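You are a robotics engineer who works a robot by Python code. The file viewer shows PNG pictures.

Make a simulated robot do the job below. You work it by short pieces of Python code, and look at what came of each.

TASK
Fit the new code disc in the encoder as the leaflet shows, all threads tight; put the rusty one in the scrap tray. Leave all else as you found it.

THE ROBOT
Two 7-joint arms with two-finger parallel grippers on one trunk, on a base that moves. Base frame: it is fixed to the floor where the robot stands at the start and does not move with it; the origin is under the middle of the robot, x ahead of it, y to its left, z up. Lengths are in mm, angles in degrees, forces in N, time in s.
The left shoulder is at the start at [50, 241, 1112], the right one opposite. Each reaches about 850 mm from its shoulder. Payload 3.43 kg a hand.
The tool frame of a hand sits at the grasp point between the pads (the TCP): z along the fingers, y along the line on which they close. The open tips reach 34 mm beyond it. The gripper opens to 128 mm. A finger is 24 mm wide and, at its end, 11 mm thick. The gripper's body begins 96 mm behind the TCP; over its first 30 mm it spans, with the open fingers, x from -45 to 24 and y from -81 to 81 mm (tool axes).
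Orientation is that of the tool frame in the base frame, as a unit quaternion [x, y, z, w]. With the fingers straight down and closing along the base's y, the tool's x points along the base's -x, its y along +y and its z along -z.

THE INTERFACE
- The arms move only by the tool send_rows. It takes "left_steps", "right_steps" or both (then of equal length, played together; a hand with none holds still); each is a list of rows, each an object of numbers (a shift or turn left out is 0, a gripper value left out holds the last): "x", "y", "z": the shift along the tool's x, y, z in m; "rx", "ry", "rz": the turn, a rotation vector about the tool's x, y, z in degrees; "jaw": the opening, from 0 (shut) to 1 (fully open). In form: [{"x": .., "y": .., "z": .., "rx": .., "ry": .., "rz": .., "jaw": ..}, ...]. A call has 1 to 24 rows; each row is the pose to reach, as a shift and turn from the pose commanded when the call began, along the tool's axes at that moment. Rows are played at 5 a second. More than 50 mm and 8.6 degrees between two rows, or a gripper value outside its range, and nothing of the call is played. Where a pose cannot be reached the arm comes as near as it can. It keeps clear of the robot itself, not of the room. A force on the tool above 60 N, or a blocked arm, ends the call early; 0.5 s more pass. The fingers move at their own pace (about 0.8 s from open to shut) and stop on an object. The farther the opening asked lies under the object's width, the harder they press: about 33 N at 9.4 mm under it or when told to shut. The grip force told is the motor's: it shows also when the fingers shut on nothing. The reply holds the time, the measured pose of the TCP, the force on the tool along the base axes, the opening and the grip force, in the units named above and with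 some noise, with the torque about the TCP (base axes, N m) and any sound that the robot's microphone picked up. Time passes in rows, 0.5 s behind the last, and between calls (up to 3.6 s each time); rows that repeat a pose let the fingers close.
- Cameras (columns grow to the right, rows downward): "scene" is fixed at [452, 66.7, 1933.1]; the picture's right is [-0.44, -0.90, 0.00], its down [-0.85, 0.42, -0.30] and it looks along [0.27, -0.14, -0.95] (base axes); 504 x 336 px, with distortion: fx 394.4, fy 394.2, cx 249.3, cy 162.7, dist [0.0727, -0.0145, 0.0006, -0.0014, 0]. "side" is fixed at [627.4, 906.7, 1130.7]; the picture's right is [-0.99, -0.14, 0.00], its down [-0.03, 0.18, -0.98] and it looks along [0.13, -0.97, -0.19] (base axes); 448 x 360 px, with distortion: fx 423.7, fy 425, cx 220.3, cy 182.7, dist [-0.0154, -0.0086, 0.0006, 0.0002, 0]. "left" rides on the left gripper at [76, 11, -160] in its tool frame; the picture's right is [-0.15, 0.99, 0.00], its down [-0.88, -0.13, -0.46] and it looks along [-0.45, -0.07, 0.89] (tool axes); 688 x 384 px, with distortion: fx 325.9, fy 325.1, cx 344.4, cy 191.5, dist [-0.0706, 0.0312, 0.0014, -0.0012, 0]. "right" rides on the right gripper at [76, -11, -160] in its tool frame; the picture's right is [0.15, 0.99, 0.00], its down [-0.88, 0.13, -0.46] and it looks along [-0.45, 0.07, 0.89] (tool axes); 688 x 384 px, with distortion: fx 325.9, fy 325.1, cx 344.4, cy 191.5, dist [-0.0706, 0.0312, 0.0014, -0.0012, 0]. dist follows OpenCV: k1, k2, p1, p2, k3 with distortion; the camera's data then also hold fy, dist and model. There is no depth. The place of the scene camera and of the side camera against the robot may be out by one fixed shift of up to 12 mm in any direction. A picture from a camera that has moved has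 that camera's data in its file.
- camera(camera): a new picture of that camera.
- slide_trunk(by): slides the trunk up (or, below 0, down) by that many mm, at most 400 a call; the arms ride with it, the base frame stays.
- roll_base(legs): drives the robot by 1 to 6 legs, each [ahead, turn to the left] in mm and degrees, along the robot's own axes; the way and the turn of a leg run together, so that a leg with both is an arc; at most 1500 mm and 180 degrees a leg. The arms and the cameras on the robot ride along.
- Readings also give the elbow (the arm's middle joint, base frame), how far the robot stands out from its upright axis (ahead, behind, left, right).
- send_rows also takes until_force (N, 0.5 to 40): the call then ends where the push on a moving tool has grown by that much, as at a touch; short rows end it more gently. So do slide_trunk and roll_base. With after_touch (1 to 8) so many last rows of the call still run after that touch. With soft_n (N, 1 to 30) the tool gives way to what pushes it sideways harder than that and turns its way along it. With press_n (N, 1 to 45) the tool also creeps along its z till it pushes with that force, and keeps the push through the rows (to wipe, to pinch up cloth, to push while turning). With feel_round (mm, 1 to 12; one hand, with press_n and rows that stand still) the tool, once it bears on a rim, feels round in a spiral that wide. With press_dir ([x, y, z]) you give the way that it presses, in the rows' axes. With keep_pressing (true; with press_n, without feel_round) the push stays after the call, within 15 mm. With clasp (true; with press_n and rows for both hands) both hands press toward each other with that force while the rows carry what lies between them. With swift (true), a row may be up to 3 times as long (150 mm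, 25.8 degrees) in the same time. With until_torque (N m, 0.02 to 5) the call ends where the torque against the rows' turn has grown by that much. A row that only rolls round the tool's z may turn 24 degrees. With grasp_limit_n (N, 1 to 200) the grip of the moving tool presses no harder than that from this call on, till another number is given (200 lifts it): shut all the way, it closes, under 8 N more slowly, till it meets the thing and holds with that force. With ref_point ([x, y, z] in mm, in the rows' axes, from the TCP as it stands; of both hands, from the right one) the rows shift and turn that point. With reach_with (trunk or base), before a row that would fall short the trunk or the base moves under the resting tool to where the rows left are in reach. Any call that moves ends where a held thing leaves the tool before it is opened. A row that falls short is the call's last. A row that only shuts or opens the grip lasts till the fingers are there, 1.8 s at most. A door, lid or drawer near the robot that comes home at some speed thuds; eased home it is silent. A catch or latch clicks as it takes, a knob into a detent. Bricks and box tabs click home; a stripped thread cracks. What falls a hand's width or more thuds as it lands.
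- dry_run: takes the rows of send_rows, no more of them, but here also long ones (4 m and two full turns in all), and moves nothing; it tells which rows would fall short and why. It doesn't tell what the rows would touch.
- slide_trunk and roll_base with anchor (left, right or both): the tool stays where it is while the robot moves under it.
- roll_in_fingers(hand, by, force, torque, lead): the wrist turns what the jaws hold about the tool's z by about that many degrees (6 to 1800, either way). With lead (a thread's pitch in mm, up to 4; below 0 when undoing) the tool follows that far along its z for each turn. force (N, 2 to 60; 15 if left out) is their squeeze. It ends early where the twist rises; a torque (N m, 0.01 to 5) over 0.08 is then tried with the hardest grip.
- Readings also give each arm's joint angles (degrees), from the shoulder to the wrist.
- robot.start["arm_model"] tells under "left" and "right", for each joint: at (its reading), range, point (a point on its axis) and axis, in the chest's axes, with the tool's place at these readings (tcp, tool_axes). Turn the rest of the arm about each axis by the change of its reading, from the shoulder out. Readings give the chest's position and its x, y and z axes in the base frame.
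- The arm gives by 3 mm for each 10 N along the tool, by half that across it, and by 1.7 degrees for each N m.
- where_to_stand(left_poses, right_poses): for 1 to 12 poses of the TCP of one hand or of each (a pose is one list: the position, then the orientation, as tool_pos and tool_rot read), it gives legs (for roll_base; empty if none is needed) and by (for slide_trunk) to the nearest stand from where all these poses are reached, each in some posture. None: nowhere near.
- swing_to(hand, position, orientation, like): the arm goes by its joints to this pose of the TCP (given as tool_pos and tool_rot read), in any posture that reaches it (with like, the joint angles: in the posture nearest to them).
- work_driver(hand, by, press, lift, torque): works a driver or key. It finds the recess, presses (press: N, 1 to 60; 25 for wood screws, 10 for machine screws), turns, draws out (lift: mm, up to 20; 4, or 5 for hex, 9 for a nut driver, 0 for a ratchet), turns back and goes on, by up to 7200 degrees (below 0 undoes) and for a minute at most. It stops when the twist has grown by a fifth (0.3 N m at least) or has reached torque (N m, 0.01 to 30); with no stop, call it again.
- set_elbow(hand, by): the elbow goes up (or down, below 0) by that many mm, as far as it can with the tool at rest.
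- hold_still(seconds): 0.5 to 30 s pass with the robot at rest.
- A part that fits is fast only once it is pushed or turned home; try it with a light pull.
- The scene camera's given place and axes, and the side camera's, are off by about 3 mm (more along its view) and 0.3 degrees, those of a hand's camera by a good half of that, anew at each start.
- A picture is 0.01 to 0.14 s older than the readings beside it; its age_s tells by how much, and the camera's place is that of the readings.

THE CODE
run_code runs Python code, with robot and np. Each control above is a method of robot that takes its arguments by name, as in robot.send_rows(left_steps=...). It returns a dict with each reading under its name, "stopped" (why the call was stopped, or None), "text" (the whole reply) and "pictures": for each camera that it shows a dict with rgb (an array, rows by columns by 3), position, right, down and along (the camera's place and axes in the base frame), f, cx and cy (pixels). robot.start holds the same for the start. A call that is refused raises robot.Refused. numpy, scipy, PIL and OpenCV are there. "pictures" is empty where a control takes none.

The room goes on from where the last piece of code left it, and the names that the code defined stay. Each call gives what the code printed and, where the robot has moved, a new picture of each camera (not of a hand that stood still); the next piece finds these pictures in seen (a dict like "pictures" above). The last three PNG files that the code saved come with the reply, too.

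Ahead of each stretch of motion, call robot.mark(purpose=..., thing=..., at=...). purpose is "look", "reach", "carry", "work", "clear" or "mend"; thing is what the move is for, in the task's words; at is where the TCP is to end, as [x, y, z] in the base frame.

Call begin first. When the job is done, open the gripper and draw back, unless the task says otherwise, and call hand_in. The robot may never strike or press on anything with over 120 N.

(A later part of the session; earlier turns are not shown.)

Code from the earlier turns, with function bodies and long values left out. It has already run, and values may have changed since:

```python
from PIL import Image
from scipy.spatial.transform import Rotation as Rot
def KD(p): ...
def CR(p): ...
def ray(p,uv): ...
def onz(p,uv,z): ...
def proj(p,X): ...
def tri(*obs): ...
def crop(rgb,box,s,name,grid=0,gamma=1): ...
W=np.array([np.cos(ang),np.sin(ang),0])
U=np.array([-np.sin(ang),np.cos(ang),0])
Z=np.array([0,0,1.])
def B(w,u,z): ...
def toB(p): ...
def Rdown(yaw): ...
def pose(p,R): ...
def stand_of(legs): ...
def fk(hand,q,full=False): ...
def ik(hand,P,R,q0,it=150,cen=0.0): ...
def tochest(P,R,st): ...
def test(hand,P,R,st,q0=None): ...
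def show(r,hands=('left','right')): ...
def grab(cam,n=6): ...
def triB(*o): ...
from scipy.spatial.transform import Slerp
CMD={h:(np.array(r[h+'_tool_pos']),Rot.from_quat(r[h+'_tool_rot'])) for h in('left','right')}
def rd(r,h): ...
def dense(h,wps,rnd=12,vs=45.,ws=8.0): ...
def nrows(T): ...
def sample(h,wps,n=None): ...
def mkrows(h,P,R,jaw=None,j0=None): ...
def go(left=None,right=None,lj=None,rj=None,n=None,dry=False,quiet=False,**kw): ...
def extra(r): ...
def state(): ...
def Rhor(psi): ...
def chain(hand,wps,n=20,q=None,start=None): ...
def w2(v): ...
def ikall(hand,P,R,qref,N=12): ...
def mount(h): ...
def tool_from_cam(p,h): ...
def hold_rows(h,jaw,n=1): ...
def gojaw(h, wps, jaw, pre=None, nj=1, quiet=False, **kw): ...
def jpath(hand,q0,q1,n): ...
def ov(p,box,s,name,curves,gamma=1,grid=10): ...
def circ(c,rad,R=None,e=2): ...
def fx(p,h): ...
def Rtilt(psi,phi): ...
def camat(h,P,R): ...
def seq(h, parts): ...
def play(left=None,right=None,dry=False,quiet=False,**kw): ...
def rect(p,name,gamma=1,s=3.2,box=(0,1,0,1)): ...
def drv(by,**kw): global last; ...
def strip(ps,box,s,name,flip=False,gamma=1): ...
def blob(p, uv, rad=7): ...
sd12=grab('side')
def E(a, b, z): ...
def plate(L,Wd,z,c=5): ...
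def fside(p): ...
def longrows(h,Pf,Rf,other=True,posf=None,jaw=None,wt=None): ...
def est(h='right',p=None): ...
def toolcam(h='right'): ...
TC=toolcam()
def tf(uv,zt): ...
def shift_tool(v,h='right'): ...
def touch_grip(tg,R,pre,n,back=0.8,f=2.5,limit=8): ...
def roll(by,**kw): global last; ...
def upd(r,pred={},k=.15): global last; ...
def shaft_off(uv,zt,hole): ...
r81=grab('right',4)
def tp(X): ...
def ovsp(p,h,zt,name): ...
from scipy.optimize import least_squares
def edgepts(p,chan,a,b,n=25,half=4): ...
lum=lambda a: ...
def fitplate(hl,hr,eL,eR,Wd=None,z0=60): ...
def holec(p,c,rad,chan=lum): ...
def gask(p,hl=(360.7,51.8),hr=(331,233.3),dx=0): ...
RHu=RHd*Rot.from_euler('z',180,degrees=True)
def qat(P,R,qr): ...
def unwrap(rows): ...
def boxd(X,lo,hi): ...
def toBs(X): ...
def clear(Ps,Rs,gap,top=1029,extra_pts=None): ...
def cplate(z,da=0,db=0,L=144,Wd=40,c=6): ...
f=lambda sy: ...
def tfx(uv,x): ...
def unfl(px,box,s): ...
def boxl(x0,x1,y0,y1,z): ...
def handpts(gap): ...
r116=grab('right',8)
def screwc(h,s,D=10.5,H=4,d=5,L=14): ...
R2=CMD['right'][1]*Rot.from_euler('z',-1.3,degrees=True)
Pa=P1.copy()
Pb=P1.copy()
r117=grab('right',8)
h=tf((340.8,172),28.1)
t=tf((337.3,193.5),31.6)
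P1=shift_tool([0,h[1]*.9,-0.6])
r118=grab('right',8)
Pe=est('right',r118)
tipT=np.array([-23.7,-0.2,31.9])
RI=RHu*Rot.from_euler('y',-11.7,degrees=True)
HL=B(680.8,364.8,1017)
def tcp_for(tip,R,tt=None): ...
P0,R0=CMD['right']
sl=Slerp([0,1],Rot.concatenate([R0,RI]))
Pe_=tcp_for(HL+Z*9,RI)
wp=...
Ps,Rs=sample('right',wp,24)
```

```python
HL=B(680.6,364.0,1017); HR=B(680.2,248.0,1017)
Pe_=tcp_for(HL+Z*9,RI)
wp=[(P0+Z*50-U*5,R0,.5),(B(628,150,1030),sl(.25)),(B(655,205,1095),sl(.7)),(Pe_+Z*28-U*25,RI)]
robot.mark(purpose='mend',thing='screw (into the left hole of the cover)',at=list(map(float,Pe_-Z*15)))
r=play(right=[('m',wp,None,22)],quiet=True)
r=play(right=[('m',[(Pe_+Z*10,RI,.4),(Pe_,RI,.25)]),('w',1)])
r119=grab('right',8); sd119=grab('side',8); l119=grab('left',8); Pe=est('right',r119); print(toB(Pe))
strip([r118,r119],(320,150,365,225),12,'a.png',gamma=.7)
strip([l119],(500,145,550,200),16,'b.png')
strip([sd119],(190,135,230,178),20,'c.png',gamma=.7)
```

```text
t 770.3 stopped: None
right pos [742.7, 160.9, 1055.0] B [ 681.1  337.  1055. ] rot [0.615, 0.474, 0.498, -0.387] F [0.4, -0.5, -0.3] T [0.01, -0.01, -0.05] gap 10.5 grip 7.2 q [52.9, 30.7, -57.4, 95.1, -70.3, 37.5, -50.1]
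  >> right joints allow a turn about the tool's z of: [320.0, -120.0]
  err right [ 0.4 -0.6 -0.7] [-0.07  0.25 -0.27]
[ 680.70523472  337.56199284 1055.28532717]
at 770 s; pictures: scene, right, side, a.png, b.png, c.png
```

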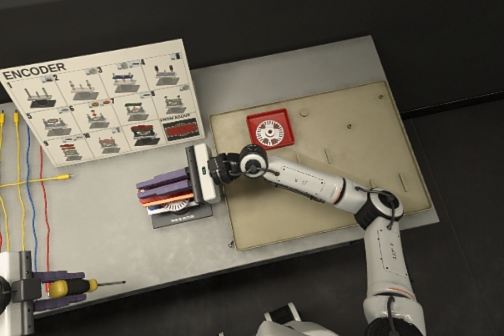

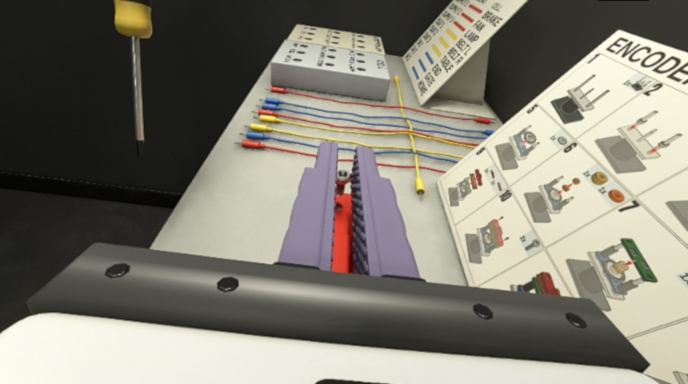

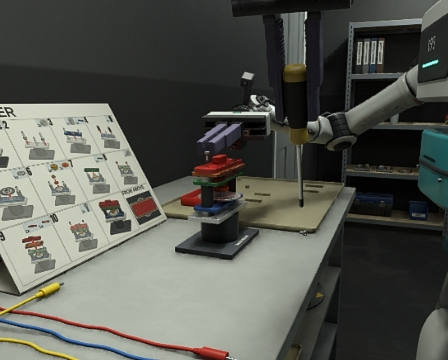

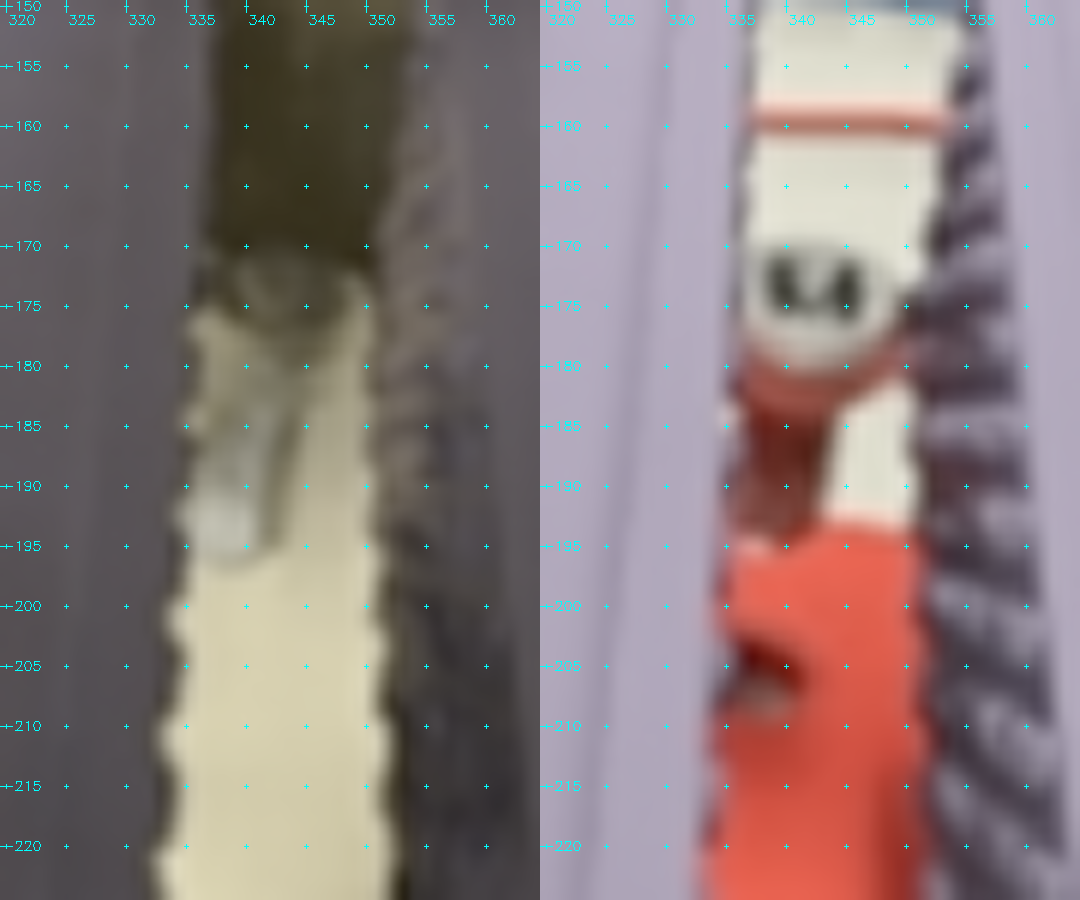

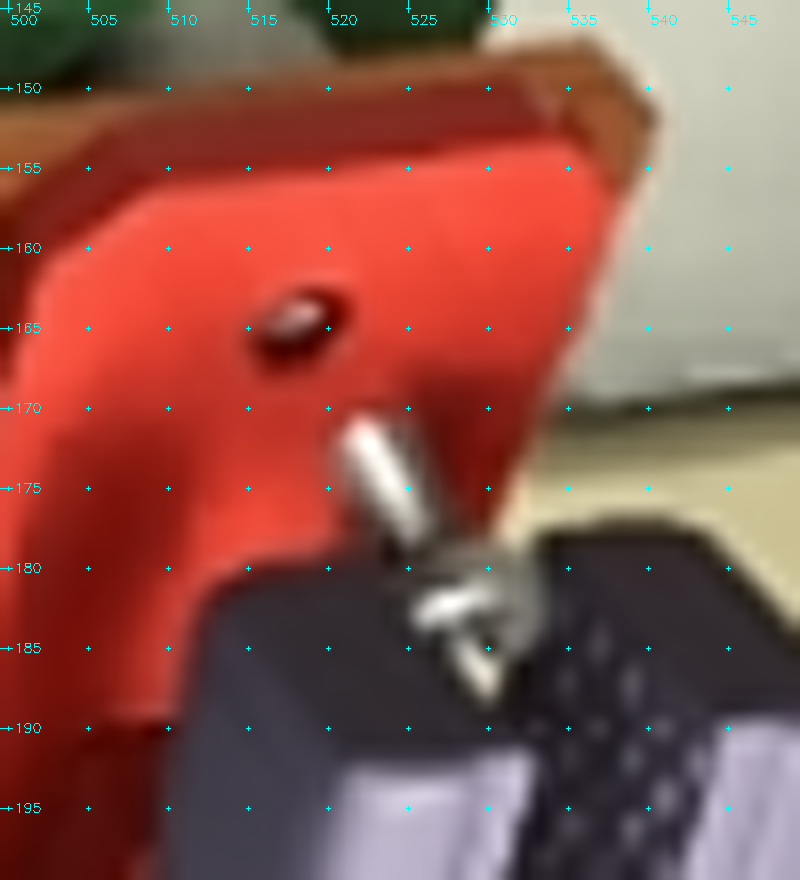

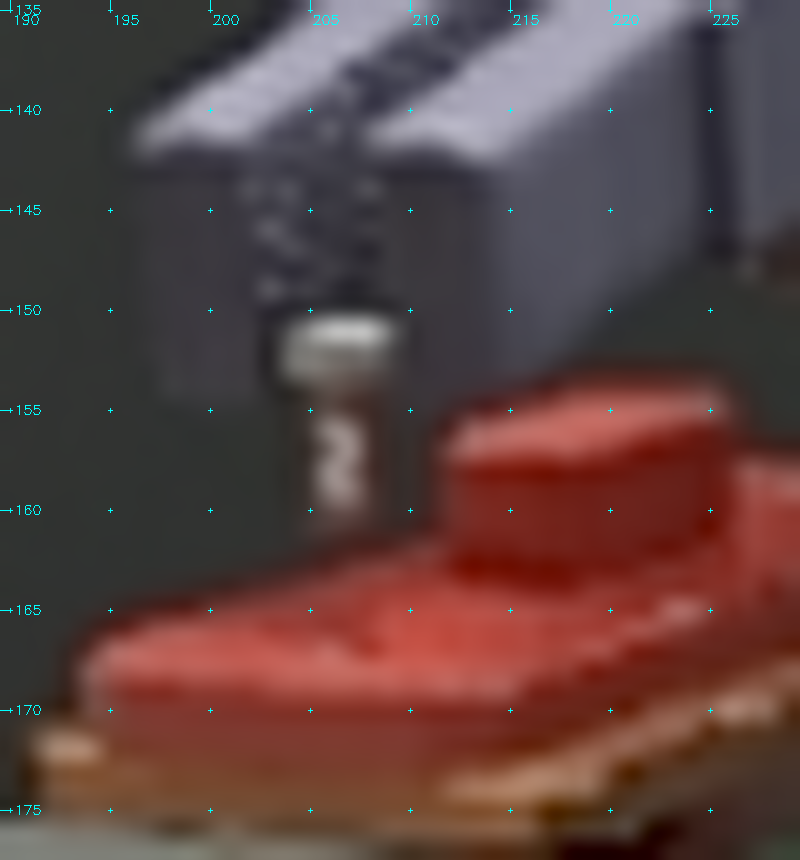

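```python
def rel(X0,obs):
    # obs: (pic, uv_ref, uv_pt, weight); displacement of pt from ref, ref near X0
    def res(d):
        o=[]
        for p,a,b,w in obs:
            o+=list(w*((proj(p,X0+d)[0]-proj(p,X0)[0])-(np.array(b)-np.array(a))))
        return np.array(o)
    s=least_squares(res,np.zeros(3)); return toB(s.x).round(1),s.fun.round(1)
A,Lp,S=fx(r119,'right'),fx(l119,'left'),fside(sd119)
print('tip',rel(HL,[(A,(337.6,205.5),(339,192.5),1),(Lp,(518.1,165),(522.6,172.5),1),(S,(206.3,167),(206.5,160.9),1)]))
print('head',rel(HL,[(A,(337.6,205.5),(342.5,174.7),1),(Lp,(518.1,165),(530.3,186.3),.5),(S,(206.3,167),(206.5,151.1),1)]))
ov(dict(TC,rgb=r119['rgb']),(325,160,362,215),18,'a.png',screwc([-6.3,0,28.3],[-17.4,-.2,3.6]),grid=0,gamma=.8)
```

```text
tip (array([-0.4,  0. , 11.4]), array([ 0.2,  0. , -0.4, -0.2, -0. , -0.5]))
head (array([-0.1, -2.6, 28.1]), array([ 0.4, -0. , -0.9, -0.6,  0.4, -0.5]))
at 770 s; pictures: a.png
```

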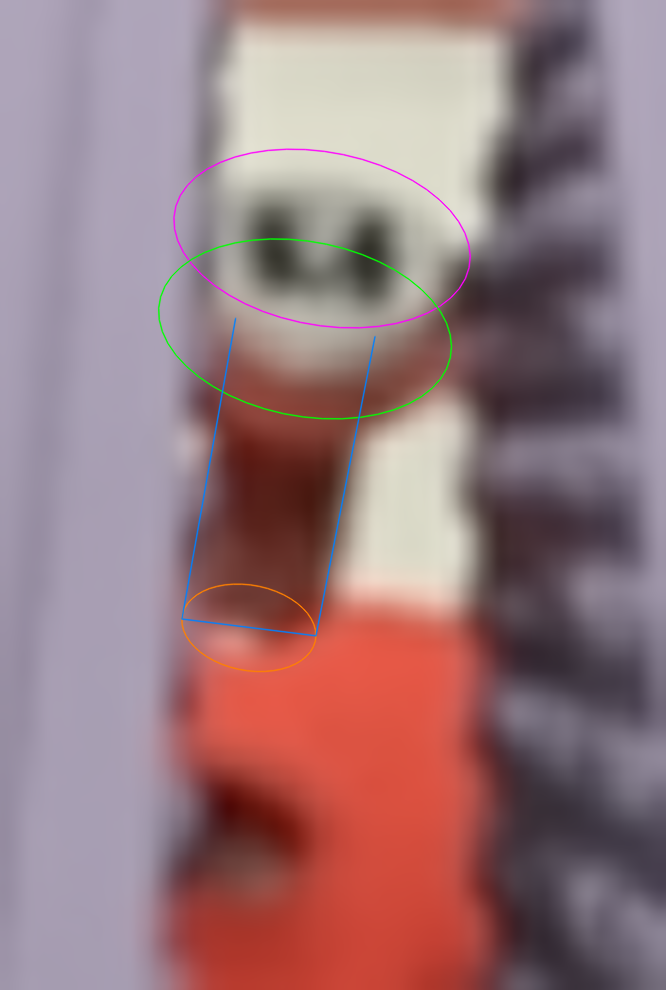

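```python
H0=onz(Lp,(518.1,165),1017)
def vs(H0,dw,du,dz,tilt=0,tiltw=0):
    s=-Z+U*np.tan(np.radians(tilt))+W*np.tan(np.radians(tiltw)); s/=np.linalg.norm(s); tip=H0+W*dw+U*du+Z*dz
    return screwc(tip-s*18,s)
ov(Lp,(510,158,542,196),18,'a.png',vs(H0,0,0,10.5,0)+[circ(H0,3)],grid=0,gamma=.6)
ov(Lp,(510,158,542,196),18,'b.png',vs(H0,0,0,10.5,9)+[circ(H0,3)],grid=0,gamma=.6)
crop(l119['rgb'],(510,158,542,196),18,'c.png',gamma=.6)
Image.fromarray(np.hstack([np.array(Image.open(n)) for n in('a.png','b.png','c.png')])).save('d.png')
import os
for n in('a.png','b.png','c.png'): os.remove(n)
```

```text
at 770 s; pictures: d.png
```

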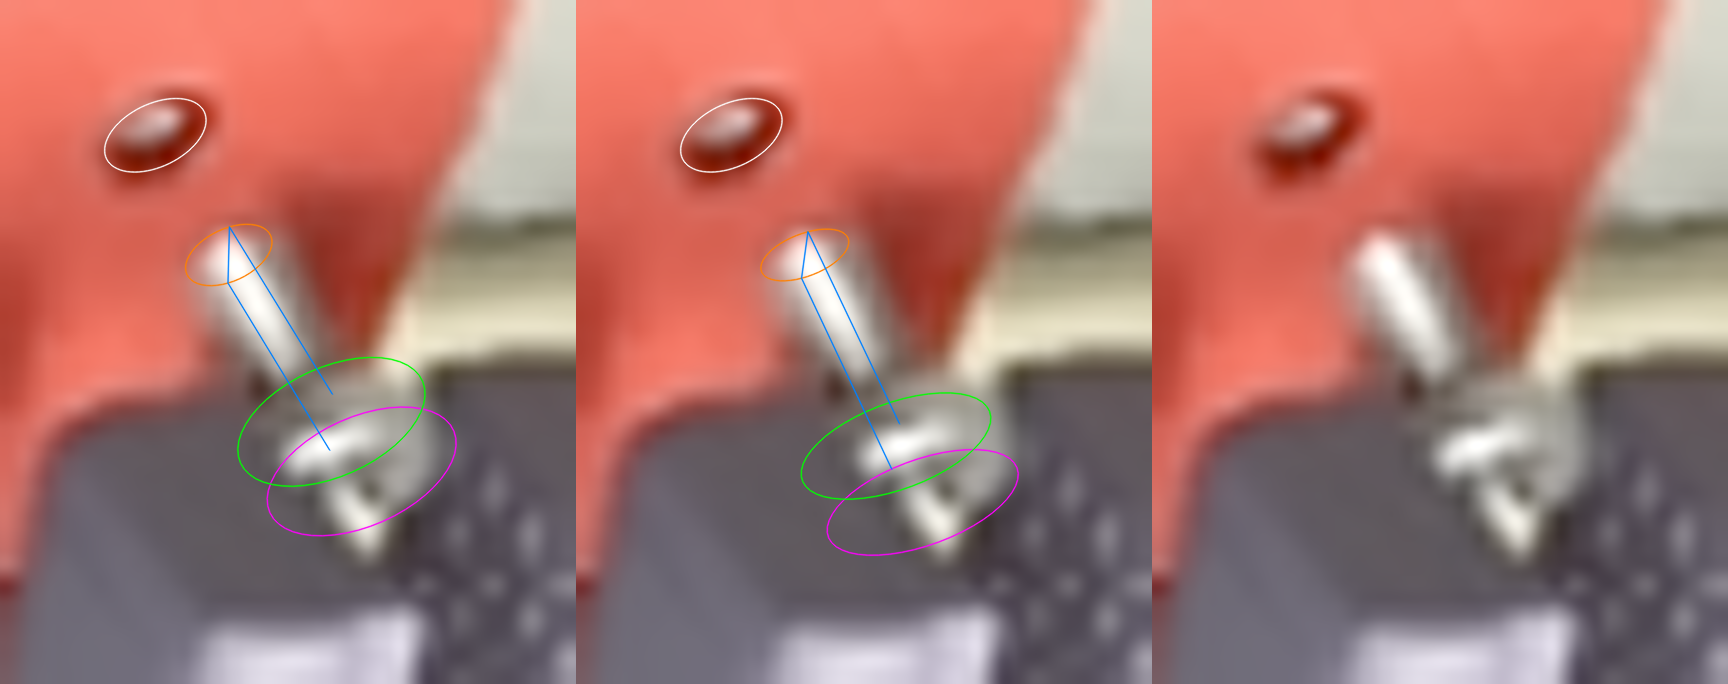

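```python
P1=CMD['right'][0]-Z*8.5+W*0.2
r=play(right=[('m',[(P1,CMD['right'][1])],None,3)],until_force=2)
r120=grab('right',8); sd120=grab('side',8); l120=grab('left',8); Pe=est('right',r120); print(toB(Pe))
strip([r119,r120],(325,160,360,215),16,'a.png',gamma=.7)
Lp=fx(l120,'left')
ov(Lp,(508,155,540,190),20,'b.png',vs(H0,0,0,2,0)+[circ(H0,3)],grid=5,gamma=.6)
strip([sd119,sd120],(195,145,220,175),20,'c.png',gamma=.7)
```

```text
t 771.3 stopped: None
right pos [742.9, 160.3, 1046.5] B [ 681.5  336.5 1046.5] rot [0.615, 0.474, 0.497, -0.387] F [-0.6, -0.2, 0.2] T [0.0, -0.03, 0.01] gap 10.5 grip 7.1 q [51.7, 30.5, -57.1, 94.4, -69.8, 37.6, -52.0]
  >> right joints allow a turn about the tool's z of: [320.0, -120.0]
  err right [ 0.4 -0.9 -0.5] [-0.1   0.24 -0.15]
[ 680.60669818  336.94473837 1045.93508066]
at 771 s; pictures: scene, right, side, a.png, b.png, c.png
```

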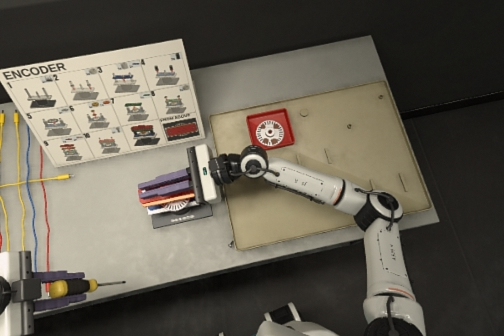

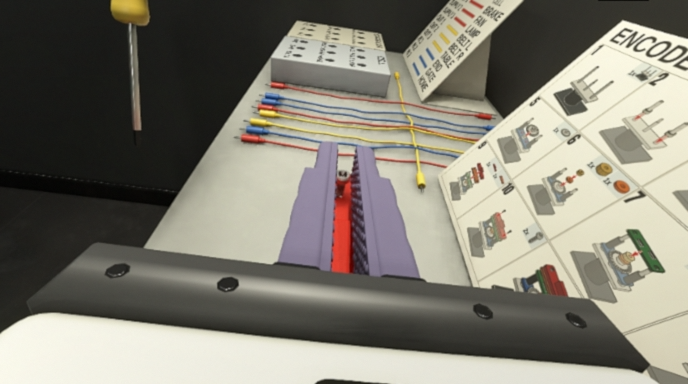

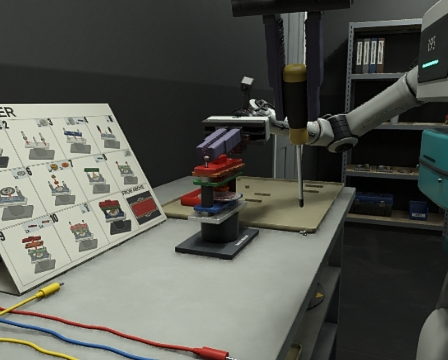

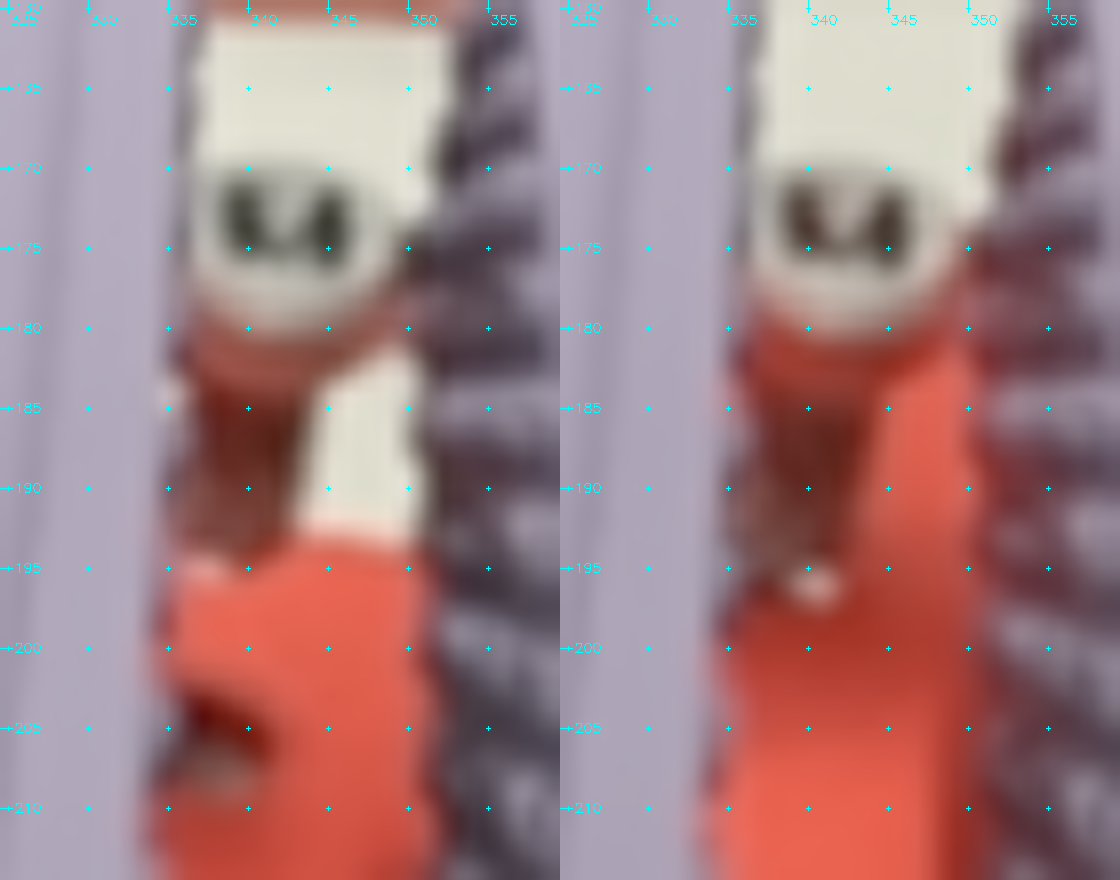

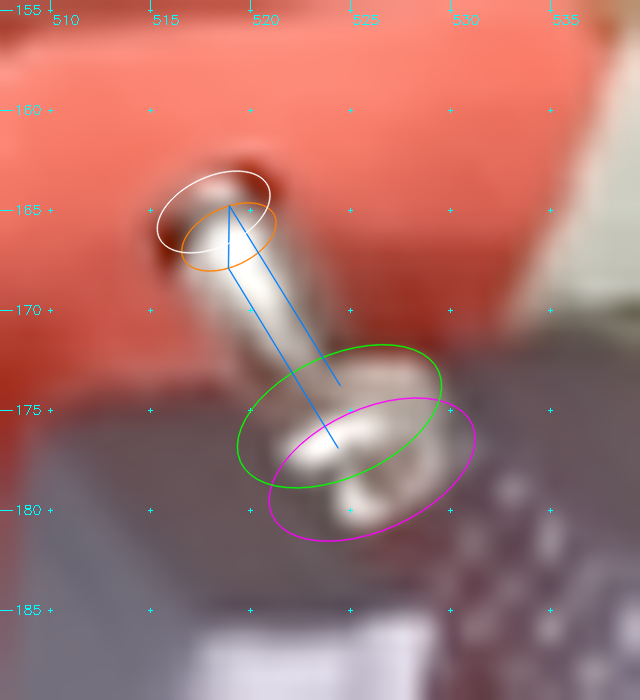

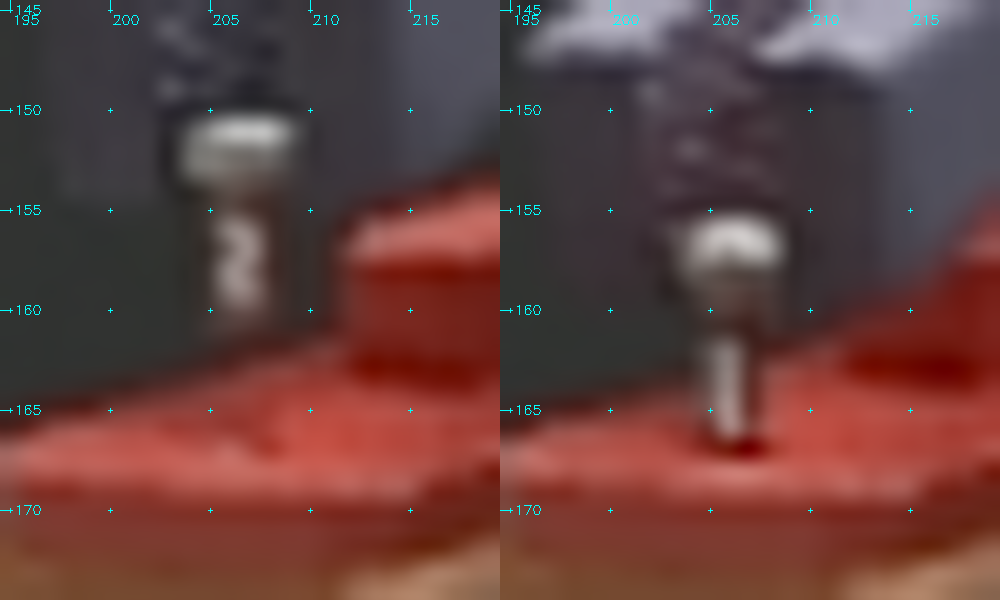

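```python
P1=CMD['right'][0]-Z*7.5
r=play(right=[('m',[(P1,CMD['right'][1])],None,5)],until_force=2)
r121=grab('right',8); sd121=grab('side',8); l121=grab('left',8); Pe=est('right',r121); print(toB(Pe))
strip([r120,r121],(325,160,360,215),16,'a.png',gamma=.7)
Lp=fx(l121,'left')
ov(Lp,(508,155,540,190),20,'b.png',vs(H0,0,0,-6,0)+[circ(H0,3)],grid=5,gamma=.6)
strip([sd120,sd121],(195,145,220,175),20,'c.png',gamma=.7)
```

```text
t 772.5 stopped: None
right pos [741.7, 160.5, 1039.3] B [ 680.3  336.4 1039.3] rot [0.615, 0.474, 0.497, -0.387] F [0.0, 0.0, 1.6] T [-0.01, 0.02, 0.01] gap 10.5 grip 7.2 q [50.9, 30.2, -57.0, 93.8, -69.7, 37.5, -53.2]
  >> right joints allow a turn about the tool's z of: [320.0, -120.0]
  err right [-0.9 -0.8 -0. ] [-0.07  0.17 -0.1 ]
[ 680.48495677  337.197502   1040.17693769]
at 773 s; pictures: scene, right, side, a.png, b.png, c.png
```

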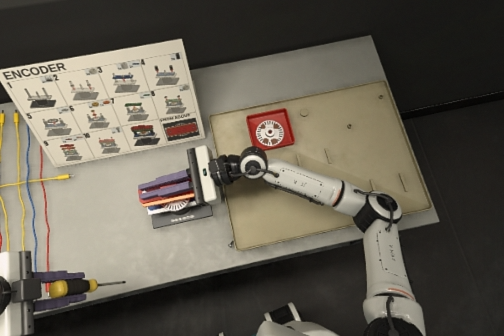

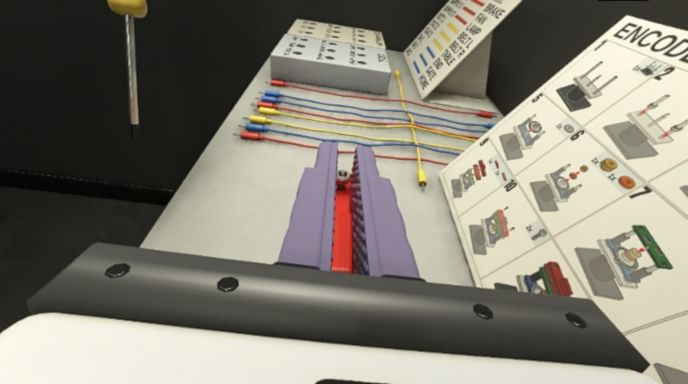

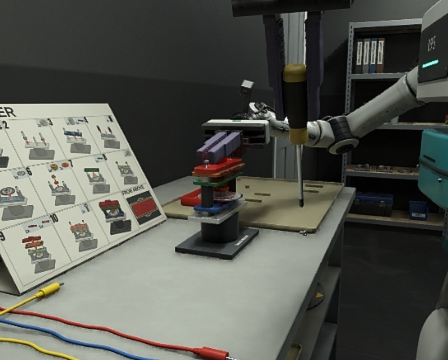

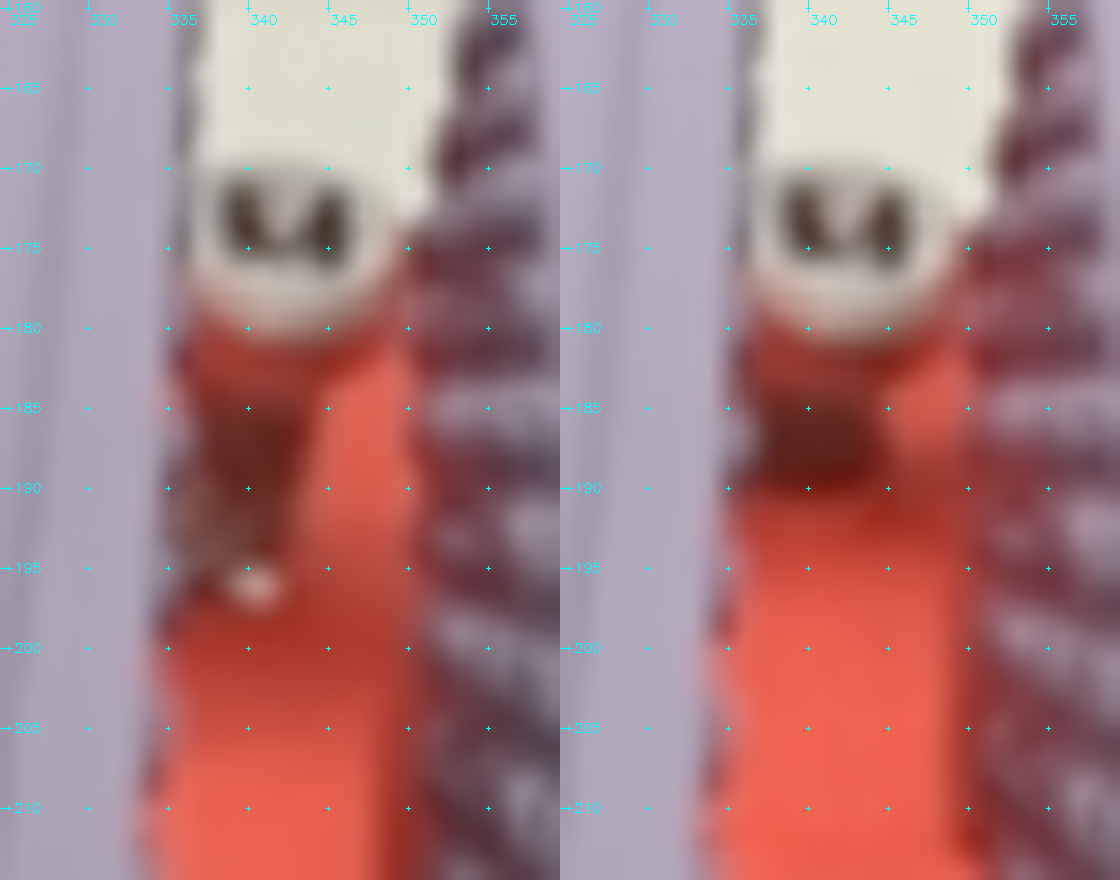

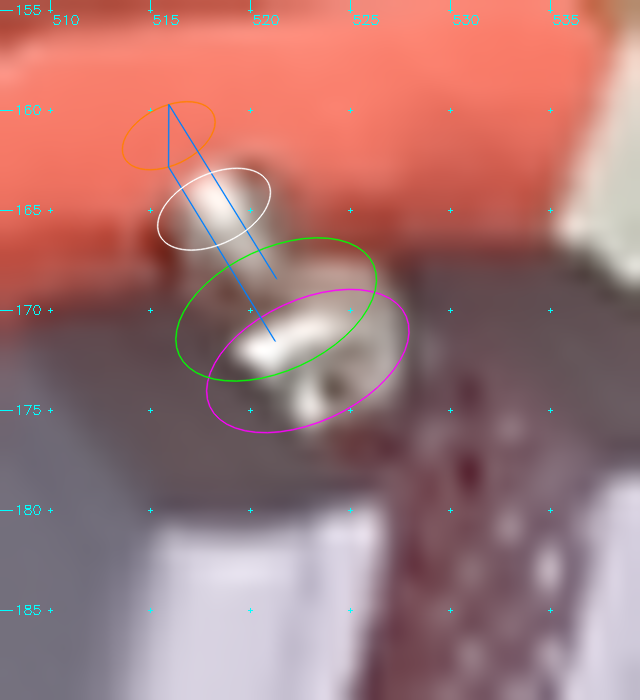

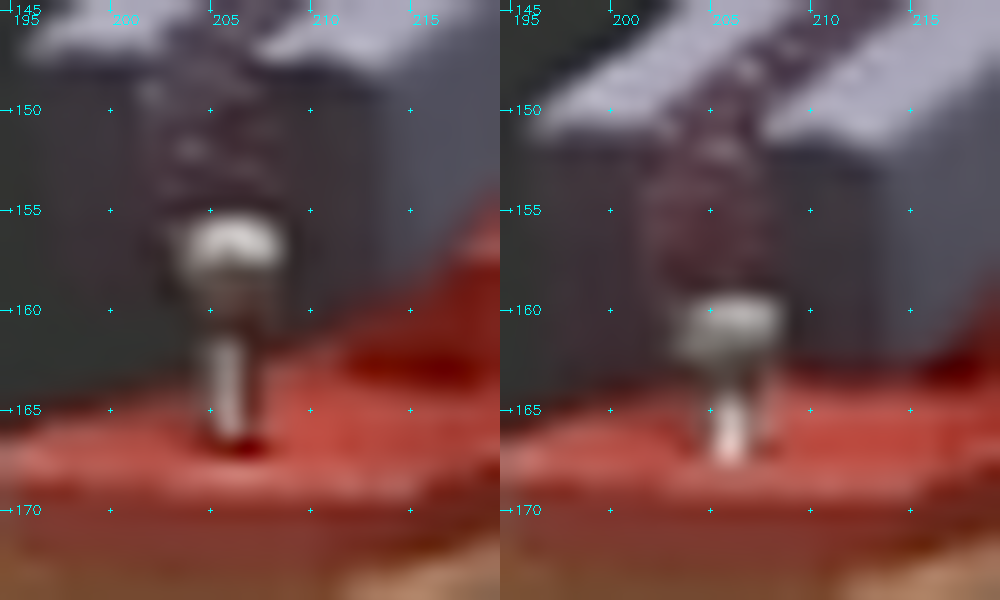

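```python
P0,R0=CMD['right']
robot.mark(purpose='clear',thing='screw',at=list(map(float,P0+Z*25)))
r=play(right=[('m',[(P0+Z*0.5,R0)],20,1),('w',1),('m',[(P0+Z*25,R0)],20,3)],grasp_limit_n=200)
r122=grab('right',8); sd122=grab('side',8); l122=grab('left',8)
strip([l121,l122],(505,150,540,190),16,'b.png',gamma=.7)
strip([sd12,sd121,sd122],(195,145,220,175),16,'c.png',gamma=.7)
```

```text
t 774.1 stopped: None
right pos [744.2, 161.7, 1063.2] B [ 682.4  338.1 1063.2] rot [0.615, 0.474, 0.498, -0.387] F [0.1, -0.7, 0.4] T [-0.01, 0.01, 0.01] gap 20.4 grip 0.0 q [53.9, 30.8, -57.3, 95.3, -70.6, 37.7, -48.9]
  >> right joints allow a turn about the tool's z of: [320.0, -120.0]
  err right [ 1.5  1.2 -1.1] [ 0.    0.05 -0.12]
at 774 s; pictures: scene, right, side, b.png, c.png
```

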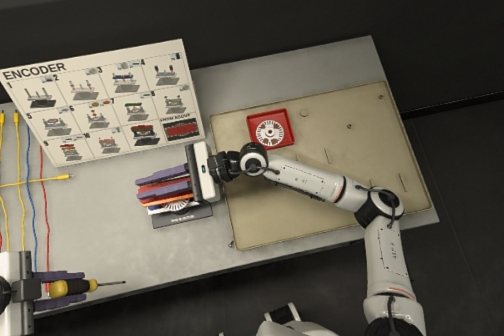

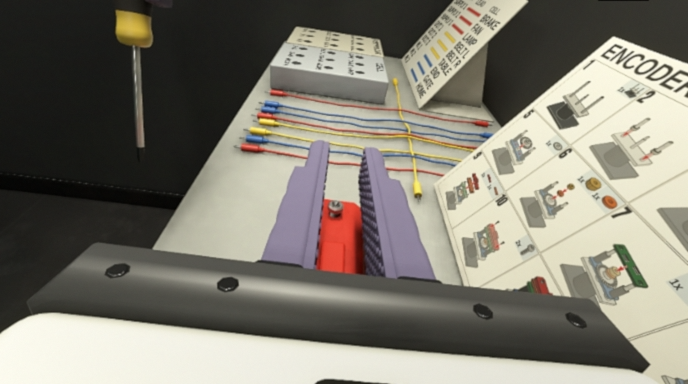

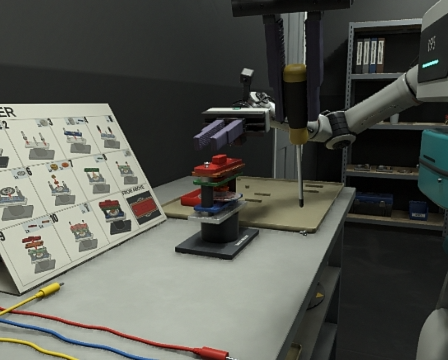

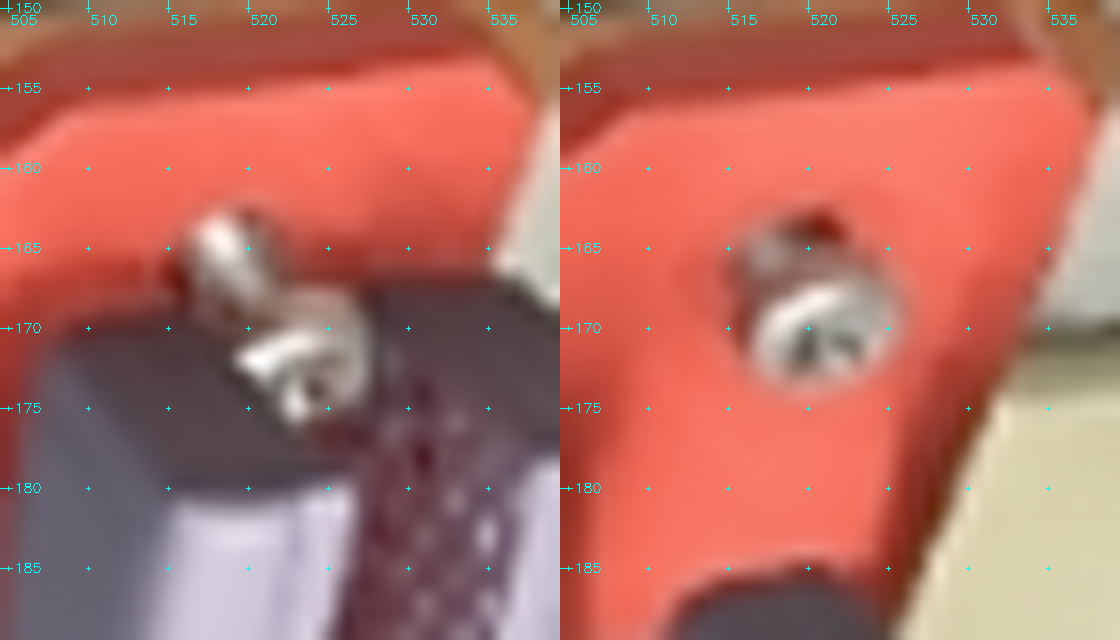

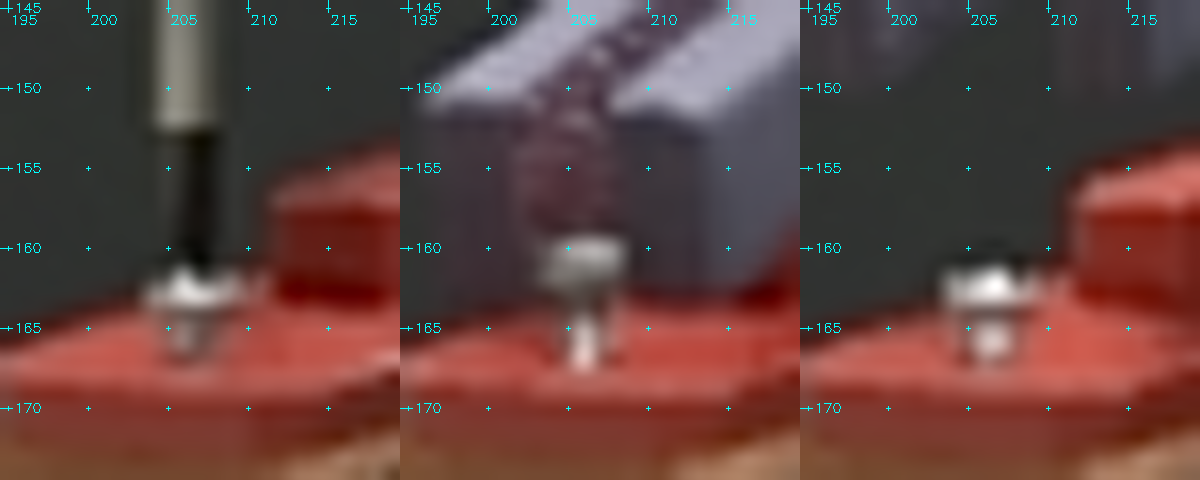

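```python
crop(r117['rgb'],(430,0,490,70),14,'a.png',5)
crop(r116['rgb'],(420,0,480,70),14,'b.png',5)
```

```text
at 774 s; pictures: a.png, b.png
```

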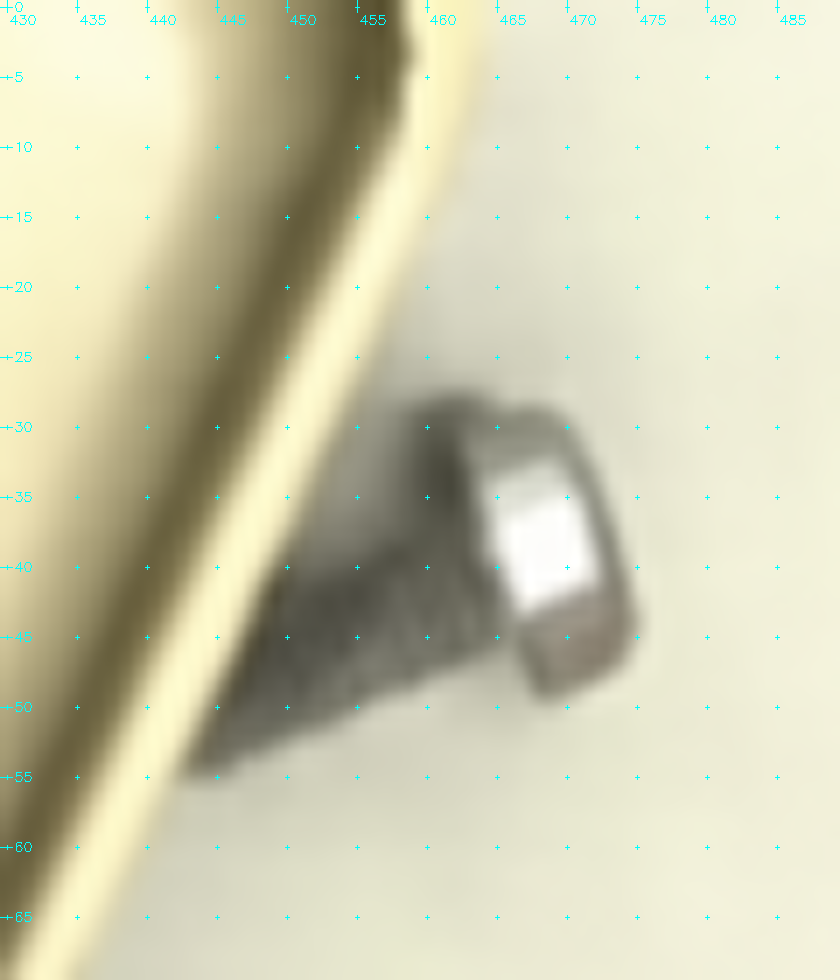

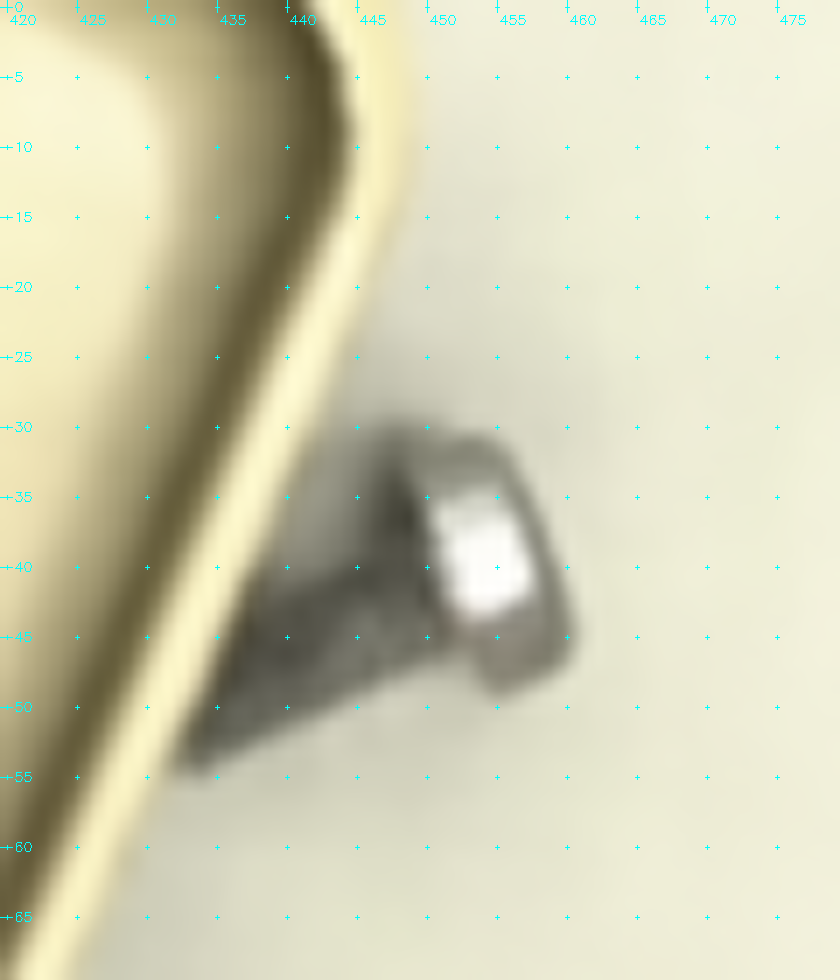

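```python
a=fx(r117,'right')
for nm,uv,z in [('head c',(467.5,38.7),868.1),('h1',(465,28),868),('h2',(471,48.7),868),('sh a',(464,46),867.5),('sh b',(444,54.8),865.6),('rim o',(457,23),873),('rim o2',(442.5,53),873),('corner',(463.8,3),873)]:
    print(nm,toB(onz(a,uv,z)).round(1))
def scr_table(hc,ang,z0):
    s=(W*np.cos(np.radians(ang))+U*np.sin(np.radians(ang)))*np.cos(np.radians(11.7))-Z*np.sin(np.radians(11.7))
    c=B(hc[0],hc[1],z0+5.25*np.cos(np.radians(11.7))+.4); return screwc(c-2*s,s)
ov(a,(430,10,490,70),14,'a.png',scr_table((539.3,199),-41,863),grid=0)
ov(fx(r81,'right'),(505,118,545,158),20,'b.png',scr_table((539,200),-43,863),grid=0)
```

```text
head c [537.3 199.4 868.1]
h1 [533.1 195.6 868. ]
h2 [541.1 203.7 868. ]
sh a [541.2 199.6 867.5]
sh b [549.2 191.9 865.6]
rim o [533.1 189.  873. ]
rim o2 [548.9 188.6 873. ]
corner [523.7 187.9 873. ]
at 774 s; pictures: a.png, b.png
```

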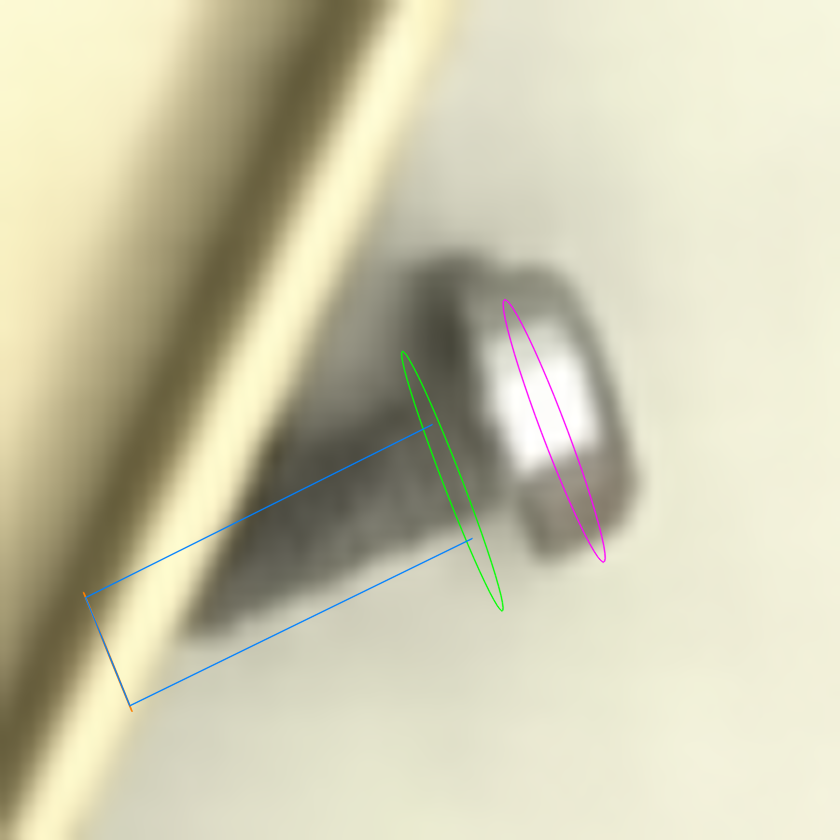

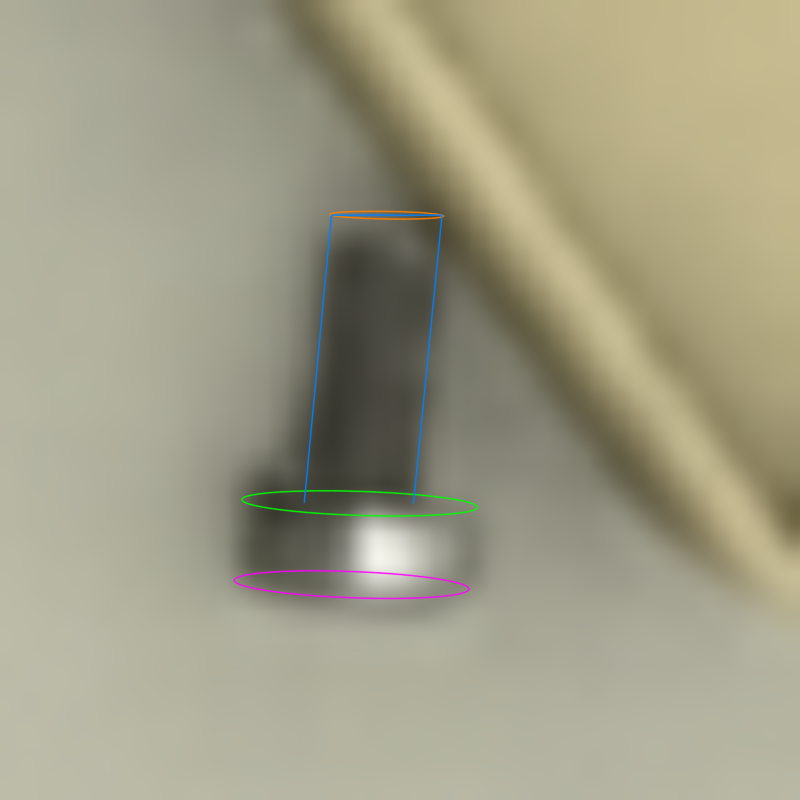

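```python
P0,R0=CMD['right']
RS1=Rdown(-82.3); PS1=B(535.8,209.7,897)
sl=Slerp([0,1],Rot.concatenate([R0,RS1]))
wp=[(P0+Z*15-W*25-U*15,sl(.08),.7),(B(590,270,1065),sl(.5)),(B(542,215,975),sl(.95)),(PS1+Z*50,RS1),(PS1+Z*20,RS1,.5)]
Ps,Rs=sample('right',wp,18); print(clear(Ps,Rs,20,1029))
ok=play(right=[('m',wp,None,18)],dry=True)
if ok:
    robot.mark(purpose='mend',thing='second screw (fell on the table)',at=list(map(float,PS1)))
    r=play(right=[('m',wp,None,18),('w',2)])
    r123=grab('right',8); Pe=est('right',r123); print(toB(Pe),toB(CMD['right'][0]))
    crop(r123['rgb'],(305,130,385,215),11,'a.png',5,gamma=.8)
```

```text
[[ 20.  28.  24.  20.  18.  22.  31.  41.  46.  48.  54.  60.  68.  65.
   57.  52.  52.  52.]
 [174. 181. 177. 172. 167. 163. 159. 155. 142. 127. 113.  99.  86.  73.
   54.  31.  15.   8.]]
rows 18 every row is in reach
t 778.2 stopped: None
right pos [572.9, 71.9, 916.8] B [538.1 209.3 916.8] rot [0.657, 0.754, 0.001, -0.001] F [-0.2, -0.3, 0.0] T [0.02, -0.03, 0.0] gap 20.4 grip 0.1 q [85.1, 22.3, -94.7, 114.7, -97.0, 85.9, -10.0]
  >> right joints allow a turn about the tool's z of: [190.0, -160.0]
  err right [ 2.3 -0.4 -0.2] [0.16 0.01 0.17]
[536.82507185 209.23633288 916.00929977] [536.49712746 209.58025145 916.94      ]
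at 778 s; pictures: scene, right, side, a.png
```

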